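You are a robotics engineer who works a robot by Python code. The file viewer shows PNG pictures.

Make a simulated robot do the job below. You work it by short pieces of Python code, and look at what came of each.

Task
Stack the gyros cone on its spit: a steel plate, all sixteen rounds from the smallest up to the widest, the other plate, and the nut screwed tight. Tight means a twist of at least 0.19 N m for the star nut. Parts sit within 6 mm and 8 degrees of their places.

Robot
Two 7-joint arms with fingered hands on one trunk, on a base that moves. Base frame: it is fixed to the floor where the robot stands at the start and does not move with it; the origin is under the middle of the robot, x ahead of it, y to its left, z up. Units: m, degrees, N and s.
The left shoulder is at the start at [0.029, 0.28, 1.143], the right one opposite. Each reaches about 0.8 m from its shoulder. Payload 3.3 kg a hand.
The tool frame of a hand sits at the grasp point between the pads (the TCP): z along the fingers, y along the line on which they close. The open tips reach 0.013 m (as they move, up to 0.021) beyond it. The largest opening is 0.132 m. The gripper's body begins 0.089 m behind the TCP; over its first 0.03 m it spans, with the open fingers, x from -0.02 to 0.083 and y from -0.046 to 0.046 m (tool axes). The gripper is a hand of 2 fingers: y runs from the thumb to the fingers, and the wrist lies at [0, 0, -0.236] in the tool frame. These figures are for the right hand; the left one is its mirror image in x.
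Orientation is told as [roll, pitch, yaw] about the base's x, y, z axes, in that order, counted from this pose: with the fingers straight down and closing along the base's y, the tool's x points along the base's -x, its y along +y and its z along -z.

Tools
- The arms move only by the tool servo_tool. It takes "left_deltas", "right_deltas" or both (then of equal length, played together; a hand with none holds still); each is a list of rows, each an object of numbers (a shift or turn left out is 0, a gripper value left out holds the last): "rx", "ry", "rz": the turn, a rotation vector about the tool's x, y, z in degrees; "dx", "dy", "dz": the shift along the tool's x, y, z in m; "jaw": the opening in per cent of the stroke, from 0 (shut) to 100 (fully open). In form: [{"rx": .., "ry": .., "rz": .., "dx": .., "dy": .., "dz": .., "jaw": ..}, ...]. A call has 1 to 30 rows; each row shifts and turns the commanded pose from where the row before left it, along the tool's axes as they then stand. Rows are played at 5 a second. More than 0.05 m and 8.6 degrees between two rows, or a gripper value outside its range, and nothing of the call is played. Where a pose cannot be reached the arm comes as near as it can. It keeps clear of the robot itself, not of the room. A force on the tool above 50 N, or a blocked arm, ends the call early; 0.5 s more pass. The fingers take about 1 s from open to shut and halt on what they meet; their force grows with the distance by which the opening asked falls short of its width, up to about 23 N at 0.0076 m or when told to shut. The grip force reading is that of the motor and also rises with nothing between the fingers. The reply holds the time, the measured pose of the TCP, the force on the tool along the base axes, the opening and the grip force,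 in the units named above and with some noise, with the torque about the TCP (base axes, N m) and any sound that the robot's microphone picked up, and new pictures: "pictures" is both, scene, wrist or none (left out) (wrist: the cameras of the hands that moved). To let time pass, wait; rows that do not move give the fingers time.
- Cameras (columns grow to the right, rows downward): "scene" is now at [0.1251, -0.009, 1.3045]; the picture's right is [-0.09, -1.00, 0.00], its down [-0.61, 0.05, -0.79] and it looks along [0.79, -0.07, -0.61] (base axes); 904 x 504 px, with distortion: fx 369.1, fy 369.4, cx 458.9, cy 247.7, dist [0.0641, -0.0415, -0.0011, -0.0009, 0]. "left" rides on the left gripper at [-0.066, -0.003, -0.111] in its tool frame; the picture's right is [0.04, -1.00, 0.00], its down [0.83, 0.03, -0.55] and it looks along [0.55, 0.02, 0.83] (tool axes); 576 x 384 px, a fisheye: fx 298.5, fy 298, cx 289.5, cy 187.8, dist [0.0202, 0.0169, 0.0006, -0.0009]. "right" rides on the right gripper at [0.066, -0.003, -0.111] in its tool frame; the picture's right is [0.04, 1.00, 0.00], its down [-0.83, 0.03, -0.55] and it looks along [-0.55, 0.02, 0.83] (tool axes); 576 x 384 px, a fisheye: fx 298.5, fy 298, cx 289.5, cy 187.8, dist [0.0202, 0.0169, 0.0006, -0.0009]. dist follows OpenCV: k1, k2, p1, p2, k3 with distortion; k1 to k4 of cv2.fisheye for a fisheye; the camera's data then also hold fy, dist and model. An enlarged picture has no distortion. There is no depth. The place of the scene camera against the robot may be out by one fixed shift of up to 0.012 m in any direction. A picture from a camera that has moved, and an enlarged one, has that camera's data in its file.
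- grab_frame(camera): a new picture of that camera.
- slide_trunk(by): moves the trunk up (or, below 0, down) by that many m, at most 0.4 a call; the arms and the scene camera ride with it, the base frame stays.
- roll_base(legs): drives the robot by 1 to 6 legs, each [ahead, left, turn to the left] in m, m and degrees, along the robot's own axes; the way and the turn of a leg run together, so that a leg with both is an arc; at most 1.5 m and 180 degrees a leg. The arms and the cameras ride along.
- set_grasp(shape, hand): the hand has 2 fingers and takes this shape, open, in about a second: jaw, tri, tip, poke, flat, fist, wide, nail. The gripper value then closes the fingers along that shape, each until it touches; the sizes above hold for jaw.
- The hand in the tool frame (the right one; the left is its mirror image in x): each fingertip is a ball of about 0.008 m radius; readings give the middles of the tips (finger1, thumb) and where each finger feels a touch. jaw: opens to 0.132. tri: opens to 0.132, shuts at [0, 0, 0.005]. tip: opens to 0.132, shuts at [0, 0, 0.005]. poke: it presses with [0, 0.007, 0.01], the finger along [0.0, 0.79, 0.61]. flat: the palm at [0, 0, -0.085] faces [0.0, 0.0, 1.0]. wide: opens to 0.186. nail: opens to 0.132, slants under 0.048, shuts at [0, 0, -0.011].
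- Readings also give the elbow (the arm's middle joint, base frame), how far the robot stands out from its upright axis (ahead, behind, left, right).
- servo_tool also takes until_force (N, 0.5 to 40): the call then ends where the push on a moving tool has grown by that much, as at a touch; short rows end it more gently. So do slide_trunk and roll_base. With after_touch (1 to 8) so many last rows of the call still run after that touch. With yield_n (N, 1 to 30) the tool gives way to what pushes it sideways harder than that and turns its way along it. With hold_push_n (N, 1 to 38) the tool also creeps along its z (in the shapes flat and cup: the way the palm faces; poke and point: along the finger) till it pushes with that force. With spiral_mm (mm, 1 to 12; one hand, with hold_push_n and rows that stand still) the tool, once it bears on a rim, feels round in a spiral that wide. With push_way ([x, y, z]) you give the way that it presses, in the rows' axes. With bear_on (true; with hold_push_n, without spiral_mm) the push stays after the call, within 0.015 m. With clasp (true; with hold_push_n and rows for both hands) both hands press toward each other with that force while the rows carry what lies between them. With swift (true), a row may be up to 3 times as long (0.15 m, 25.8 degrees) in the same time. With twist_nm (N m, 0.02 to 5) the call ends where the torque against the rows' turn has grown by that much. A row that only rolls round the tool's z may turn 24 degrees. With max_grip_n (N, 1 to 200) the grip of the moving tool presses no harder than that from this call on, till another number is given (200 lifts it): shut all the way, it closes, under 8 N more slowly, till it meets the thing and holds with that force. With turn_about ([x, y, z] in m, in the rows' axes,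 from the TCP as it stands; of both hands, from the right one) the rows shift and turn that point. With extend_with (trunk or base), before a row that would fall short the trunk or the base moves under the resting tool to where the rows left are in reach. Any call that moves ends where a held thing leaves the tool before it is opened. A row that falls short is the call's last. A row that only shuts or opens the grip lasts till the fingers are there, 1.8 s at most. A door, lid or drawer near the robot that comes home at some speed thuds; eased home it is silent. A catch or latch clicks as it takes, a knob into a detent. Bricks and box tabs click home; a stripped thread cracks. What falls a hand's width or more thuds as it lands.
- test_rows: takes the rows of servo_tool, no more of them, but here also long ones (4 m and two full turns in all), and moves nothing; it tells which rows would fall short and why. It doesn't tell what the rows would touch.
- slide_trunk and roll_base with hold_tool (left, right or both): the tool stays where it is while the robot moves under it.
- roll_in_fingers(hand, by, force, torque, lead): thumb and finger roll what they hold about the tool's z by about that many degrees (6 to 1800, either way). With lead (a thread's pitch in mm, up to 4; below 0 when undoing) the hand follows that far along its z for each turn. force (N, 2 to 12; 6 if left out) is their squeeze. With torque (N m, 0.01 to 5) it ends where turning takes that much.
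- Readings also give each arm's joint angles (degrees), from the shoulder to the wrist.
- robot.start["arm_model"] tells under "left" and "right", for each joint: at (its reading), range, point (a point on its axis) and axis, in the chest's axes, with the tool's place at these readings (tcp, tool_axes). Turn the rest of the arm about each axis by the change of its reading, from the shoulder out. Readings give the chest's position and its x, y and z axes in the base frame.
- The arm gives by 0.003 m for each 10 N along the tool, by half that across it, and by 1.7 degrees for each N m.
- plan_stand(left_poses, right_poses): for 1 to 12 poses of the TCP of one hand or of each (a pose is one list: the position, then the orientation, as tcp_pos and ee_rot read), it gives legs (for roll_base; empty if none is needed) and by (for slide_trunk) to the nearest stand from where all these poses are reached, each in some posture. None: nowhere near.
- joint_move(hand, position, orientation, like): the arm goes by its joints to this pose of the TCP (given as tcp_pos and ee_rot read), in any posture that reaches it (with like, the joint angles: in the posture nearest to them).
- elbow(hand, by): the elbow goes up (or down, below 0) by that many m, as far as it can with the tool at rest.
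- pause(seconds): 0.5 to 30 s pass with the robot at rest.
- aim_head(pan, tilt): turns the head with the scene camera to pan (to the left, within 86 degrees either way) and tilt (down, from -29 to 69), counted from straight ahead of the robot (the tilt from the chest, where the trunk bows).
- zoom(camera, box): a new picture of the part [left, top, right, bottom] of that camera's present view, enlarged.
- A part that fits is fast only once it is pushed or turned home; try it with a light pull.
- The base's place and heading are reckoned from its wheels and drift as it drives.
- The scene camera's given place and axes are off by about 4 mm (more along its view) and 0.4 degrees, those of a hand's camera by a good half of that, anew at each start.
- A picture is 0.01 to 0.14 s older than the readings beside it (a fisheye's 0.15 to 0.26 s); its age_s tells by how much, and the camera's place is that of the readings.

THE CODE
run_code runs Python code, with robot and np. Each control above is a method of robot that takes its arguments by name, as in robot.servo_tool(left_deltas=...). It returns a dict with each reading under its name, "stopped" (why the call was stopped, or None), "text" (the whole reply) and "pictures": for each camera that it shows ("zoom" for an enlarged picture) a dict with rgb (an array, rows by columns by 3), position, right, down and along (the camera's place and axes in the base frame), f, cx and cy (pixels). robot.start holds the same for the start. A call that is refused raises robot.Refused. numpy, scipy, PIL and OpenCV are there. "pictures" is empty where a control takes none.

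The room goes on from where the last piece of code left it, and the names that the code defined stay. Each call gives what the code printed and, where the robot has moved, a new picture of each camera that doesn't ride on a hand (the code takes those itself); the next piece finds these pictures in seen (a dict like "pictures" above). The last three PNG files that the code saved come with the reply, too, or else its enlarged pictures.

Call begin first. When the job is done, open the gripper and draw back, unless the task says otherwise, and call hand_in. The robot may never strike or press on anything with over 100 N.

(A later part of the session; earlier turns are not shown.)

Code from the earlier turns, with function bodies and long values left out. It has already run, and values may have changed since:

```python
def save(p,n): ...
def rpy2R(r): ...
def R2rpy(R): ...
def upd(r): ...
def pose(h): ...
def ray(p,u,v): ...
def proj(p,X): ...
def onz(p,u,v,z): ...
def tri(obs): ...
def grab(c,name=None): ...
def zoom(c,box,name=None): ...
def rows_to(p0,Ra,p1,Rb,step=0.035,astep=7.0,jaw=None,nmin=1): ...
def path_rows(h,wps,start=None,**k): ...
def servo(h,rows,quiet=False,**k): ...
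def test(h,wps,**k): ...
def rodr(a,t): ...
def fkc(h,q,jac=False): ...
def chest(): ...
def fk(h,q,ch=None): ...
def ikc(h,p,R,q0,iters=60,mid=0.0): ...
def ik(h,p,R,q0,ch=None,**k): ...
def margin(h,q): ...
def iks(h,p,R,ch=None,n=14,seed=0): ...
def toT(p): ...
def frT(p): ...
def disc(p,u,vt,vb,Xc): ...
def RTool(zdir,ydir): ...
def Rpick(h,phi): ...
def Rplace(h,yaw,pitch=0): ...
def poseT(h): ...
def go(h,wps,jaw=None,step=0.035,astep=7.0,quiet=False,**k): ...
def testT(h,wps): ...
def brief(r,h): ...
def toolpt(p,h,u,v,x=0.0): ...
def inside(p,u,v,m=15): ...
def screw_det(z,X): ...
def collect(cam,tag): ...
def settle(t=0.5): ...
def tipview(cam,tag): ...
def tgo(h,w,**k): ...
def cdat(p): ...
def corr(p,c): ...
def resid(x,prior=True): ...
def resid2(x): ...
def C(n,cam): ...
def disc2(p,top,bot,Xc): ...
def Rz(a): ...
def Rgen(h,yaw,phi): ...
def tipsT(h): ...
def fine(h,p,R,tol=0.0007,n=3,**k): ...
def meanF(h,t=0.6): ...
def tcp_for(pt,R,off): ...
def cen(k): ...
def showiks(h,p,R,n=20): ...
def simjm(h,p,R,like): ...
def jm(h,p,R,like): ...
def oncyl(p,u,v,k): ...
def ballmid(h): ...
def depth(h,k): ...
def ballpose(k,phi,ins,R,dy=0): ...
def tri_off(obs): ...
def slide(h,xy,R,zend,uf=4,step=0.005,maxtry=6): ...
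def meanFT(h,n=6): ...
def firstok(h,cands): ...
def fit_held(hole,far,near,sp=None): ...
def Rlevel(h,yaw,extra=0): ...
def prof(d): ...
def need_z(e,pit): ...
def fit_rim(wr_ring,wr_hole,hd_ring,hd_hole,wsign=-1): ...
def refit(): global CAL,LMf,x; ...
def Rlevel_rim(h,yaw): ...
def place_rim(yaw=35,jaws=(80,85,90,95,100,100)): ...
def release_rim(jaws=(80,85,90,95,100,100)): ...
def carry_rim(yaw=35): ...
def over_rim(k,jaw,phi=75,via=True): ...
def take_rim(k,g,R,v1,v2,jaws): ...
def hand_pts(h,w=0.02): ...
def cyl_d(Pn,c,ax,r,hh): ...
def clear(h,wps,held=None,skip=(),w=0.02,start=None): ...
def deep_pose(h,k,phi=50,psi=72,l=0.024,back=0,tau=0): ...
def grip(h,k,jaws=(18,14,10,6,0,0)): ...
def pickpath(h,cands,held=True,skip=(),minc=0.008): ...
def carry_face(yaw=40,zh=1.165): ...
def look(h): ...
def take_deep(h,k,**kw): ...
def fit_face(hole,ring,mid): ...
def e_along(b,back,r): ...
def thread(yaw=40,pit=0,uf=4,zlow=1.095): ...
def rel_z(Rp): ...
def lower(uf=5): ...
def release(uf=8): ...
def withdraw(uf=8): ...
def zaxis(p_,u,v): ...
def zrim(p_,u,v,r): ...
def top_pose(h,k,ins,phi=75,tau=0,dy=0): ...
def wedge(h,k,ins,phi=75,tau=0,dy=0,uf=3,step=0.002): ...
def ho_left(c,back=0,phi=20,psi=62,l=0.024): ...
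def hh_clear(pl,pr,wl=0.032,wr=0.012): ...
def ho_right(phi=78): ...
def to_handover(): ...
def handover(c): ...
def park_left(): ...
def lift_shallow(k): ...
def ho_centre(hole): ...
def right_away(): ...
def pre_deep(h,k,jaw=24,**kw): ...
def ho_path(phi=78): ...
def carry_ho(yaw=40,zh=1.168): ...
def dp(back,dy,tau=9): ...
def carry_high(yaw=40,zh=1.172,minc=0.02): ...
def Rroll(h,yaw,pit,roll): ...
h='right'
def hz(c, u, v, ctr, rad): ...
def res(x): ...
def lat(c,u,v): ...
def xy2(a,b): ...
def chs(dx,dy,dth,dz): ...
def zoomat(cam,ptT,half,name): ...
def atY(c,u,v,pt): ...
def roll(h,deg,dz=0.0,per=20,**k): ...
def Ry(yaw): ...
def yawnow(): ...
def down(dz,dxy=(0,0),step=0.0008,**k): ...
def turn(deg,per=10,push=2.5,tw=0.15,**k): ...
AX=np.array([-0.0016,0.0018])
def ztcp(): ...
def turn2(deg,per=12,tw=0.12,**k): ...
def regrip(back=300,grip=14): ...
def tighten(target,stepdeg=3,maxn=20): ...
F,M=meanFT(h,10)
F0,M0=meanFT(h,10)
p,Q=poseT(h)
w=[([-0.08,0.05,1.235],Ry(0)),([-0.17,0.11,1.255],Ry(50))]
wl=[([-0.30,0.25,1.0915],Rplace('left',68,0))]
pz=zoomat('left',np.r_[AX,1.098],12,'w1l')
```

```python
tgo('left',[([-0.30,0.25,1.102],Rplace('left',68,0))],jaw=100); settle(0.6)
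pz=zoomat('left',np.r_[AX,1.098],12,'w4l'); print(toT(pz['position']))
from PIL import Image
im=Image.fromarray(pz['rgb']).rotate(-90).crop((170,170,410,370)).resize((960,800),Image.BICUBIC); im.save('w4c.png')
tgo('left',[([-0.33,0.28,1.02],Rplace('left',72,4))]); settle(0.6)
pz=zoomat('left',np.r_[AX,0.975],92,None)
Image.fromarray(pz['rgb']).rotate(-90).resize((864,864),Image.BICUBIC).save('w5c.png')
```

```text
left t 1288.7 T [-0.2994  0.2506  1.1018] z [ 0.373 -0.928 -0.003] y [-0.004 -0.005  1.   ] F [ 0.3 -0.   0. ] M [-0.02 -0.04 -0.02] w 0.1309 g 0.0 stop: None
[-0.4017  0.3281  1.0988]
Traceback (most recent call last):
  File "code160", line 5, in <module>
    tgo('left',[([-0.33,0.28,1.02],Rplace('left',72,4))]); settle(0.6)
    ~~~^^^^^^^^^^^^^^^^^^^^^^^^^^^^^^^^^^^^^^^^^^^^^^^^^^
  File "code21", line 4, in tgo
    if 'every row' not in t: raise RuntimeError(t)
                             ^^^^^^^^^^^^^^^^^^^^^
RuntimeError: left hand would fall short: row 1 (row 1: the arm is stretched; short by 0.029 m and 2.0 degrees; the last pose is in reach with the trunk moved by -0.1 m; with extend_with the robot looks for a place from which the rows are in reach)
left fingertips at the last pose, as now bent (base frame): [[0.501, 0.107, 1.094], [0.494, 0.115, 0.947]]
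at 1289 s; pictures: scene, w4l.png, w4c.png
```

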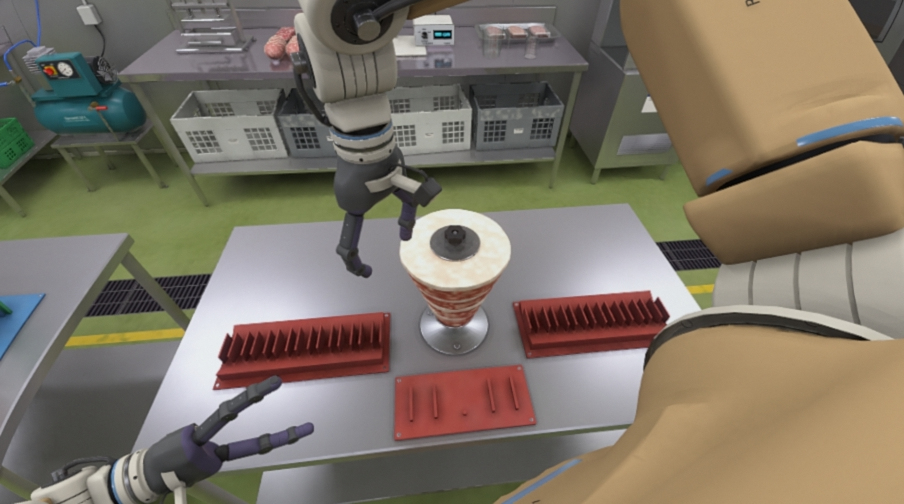

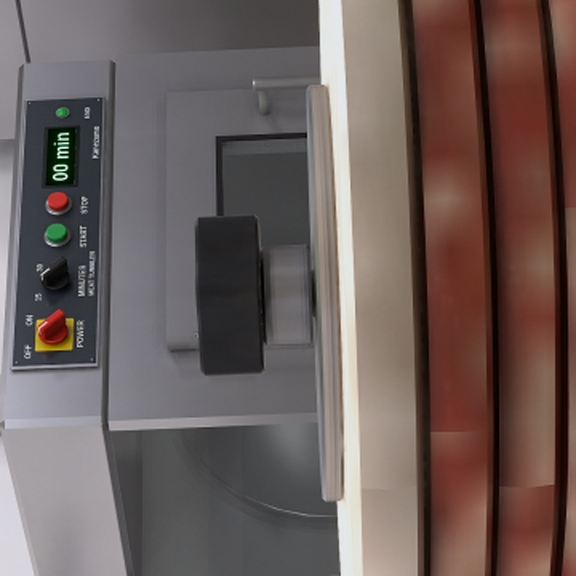

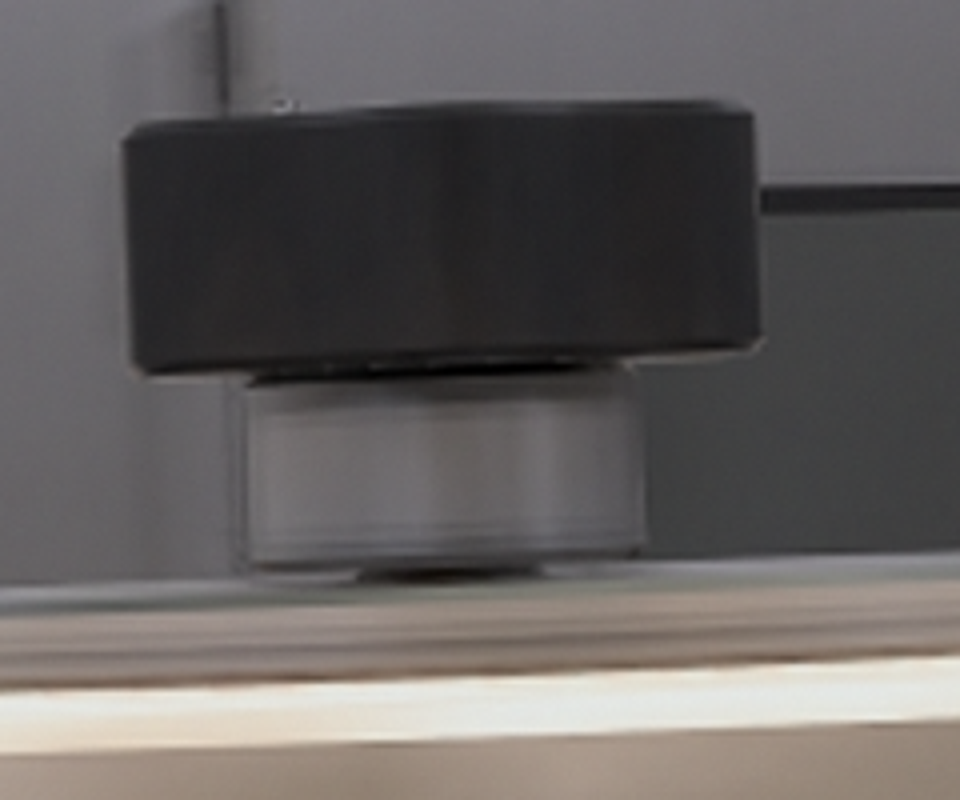

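```python
tgo('left',[([-0.32,0.28,1.085],Rplace('left',72,10))]); settle(0.6)
pz=zoomat('left',np.r_[AX,0.975],92,None)
Image.fromarray(pz['rgb']).rotate(-90).resize((864,864),Image.BICUBIC).save('w5c.png')
tgo('left',[([-0.44,0.43,1.17],Rplace('left',45,10))])
tgo(h,[([-0.235,0.16,1.26],Ry(70))],jaw=100)
r=settle(2); print(r['text'][:900])
zoomat('scene',np.r_[AX,1.0],110,'w6s')
```

```text
left t 1290.2 T [-0.3204  0.2797  1.0852] z [ 0.31  -0.935 -0.174] y [ 0.058 -0.164  0.985] F [-0.3  0.5 -0.2] M [ 0.01  0.03 -0.03] w 0.1315 g 0.1 stop: None
left t 1293.1 T [-0.4415  0.4288  1.1686] z [ 0.692 -0.7   -0.177] y [ 0.125 -0.126  0.984] F [ 0.4  0.2 -0.3] M [ 0.02 -0.01 -0.02] w 0.1315 g 0.0 stop: None
right t 1294.4 T [-0.2382  0.1581  1.261 ] z [-0.003  0.003 -1.   ] y [-0.938  0.347  0.003] F [ 0.2 -0.1 -0.6] M [ 0.   -0.02 -0.04] w 0.1309 g 0.0 stop: None
time: 1296.4
left_tcp_pos: [0.3283, 0.203, 1.1682]
left_ee_rot: [79.8, 0.0, -109.8]
left_ft_force: [-0.3, -0.6, 0.6]
left_mean force: [0.16, -0.07, -0.06]
left_ft_torque: [-0.02, 0.0, 0.02]
left_gripper_width: 0.1315
left_grip_force: 0.0
left_shape: jaw
left_fingertips: [[-0.0002, 0.0742, 0.0055], [0.0004, -0.0739, 0.0051]]
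left_joint angles: [45.7, 67.7, -81.1, 99.8, -8.7, 44.5, 47.4]
left_elbow: [-0.0887, 0.1626, 1.3571]
right_tcp_pos: [0.628, 0.0478, 1.26]
right_ee_rot: [0.2, -0.1, 95.2]
right_ft_force: [0.1, -0.2, 0.0]
right_mean force: [0.1, -0.04, -0.01]
right_ft_torque: [-0.01, 0.0, -0.01]
right_gripper_width: 0.1309
right_grip_force: 0.0
right_shape: jaw
right_fingertips: [[0.0002, 0.0738, 0.0049], [0.0001, -0.0743, 0.0043]]
right_joint angles: [128.0, 14.3, -116.1, 106.1, -64.4, 30.7, 56.4]
right_elbow: [0.7339, -0.1341, 1.6186]
trunk travel left (down, up): [-0.731, 0.03]
robot
at 1296 s; pictures: scene, w5c.png, w6s.png
```

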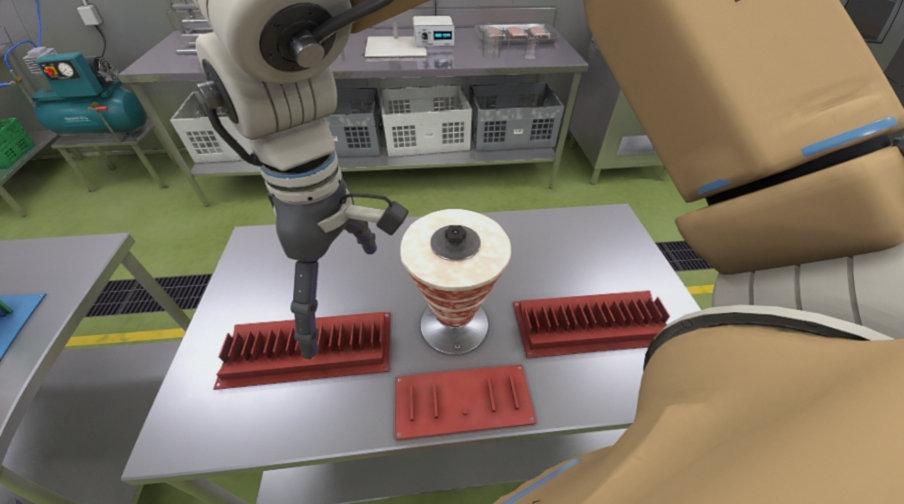

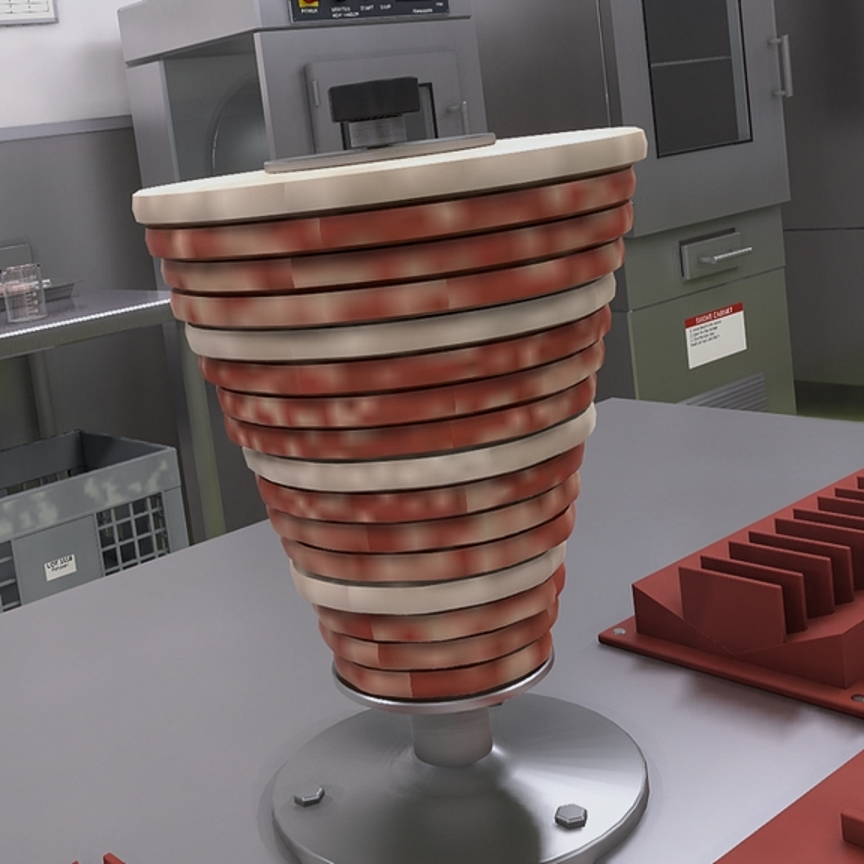

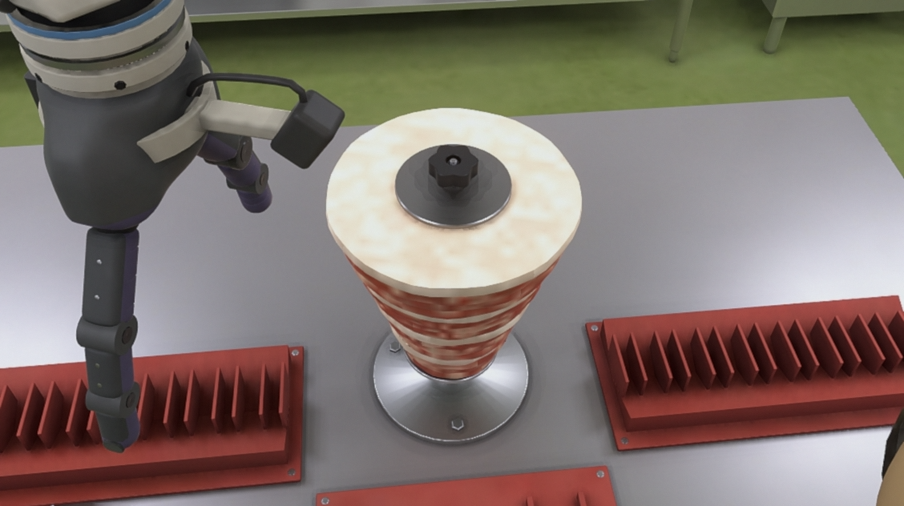

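Request:
hand_in()

```text
Handed in.
```

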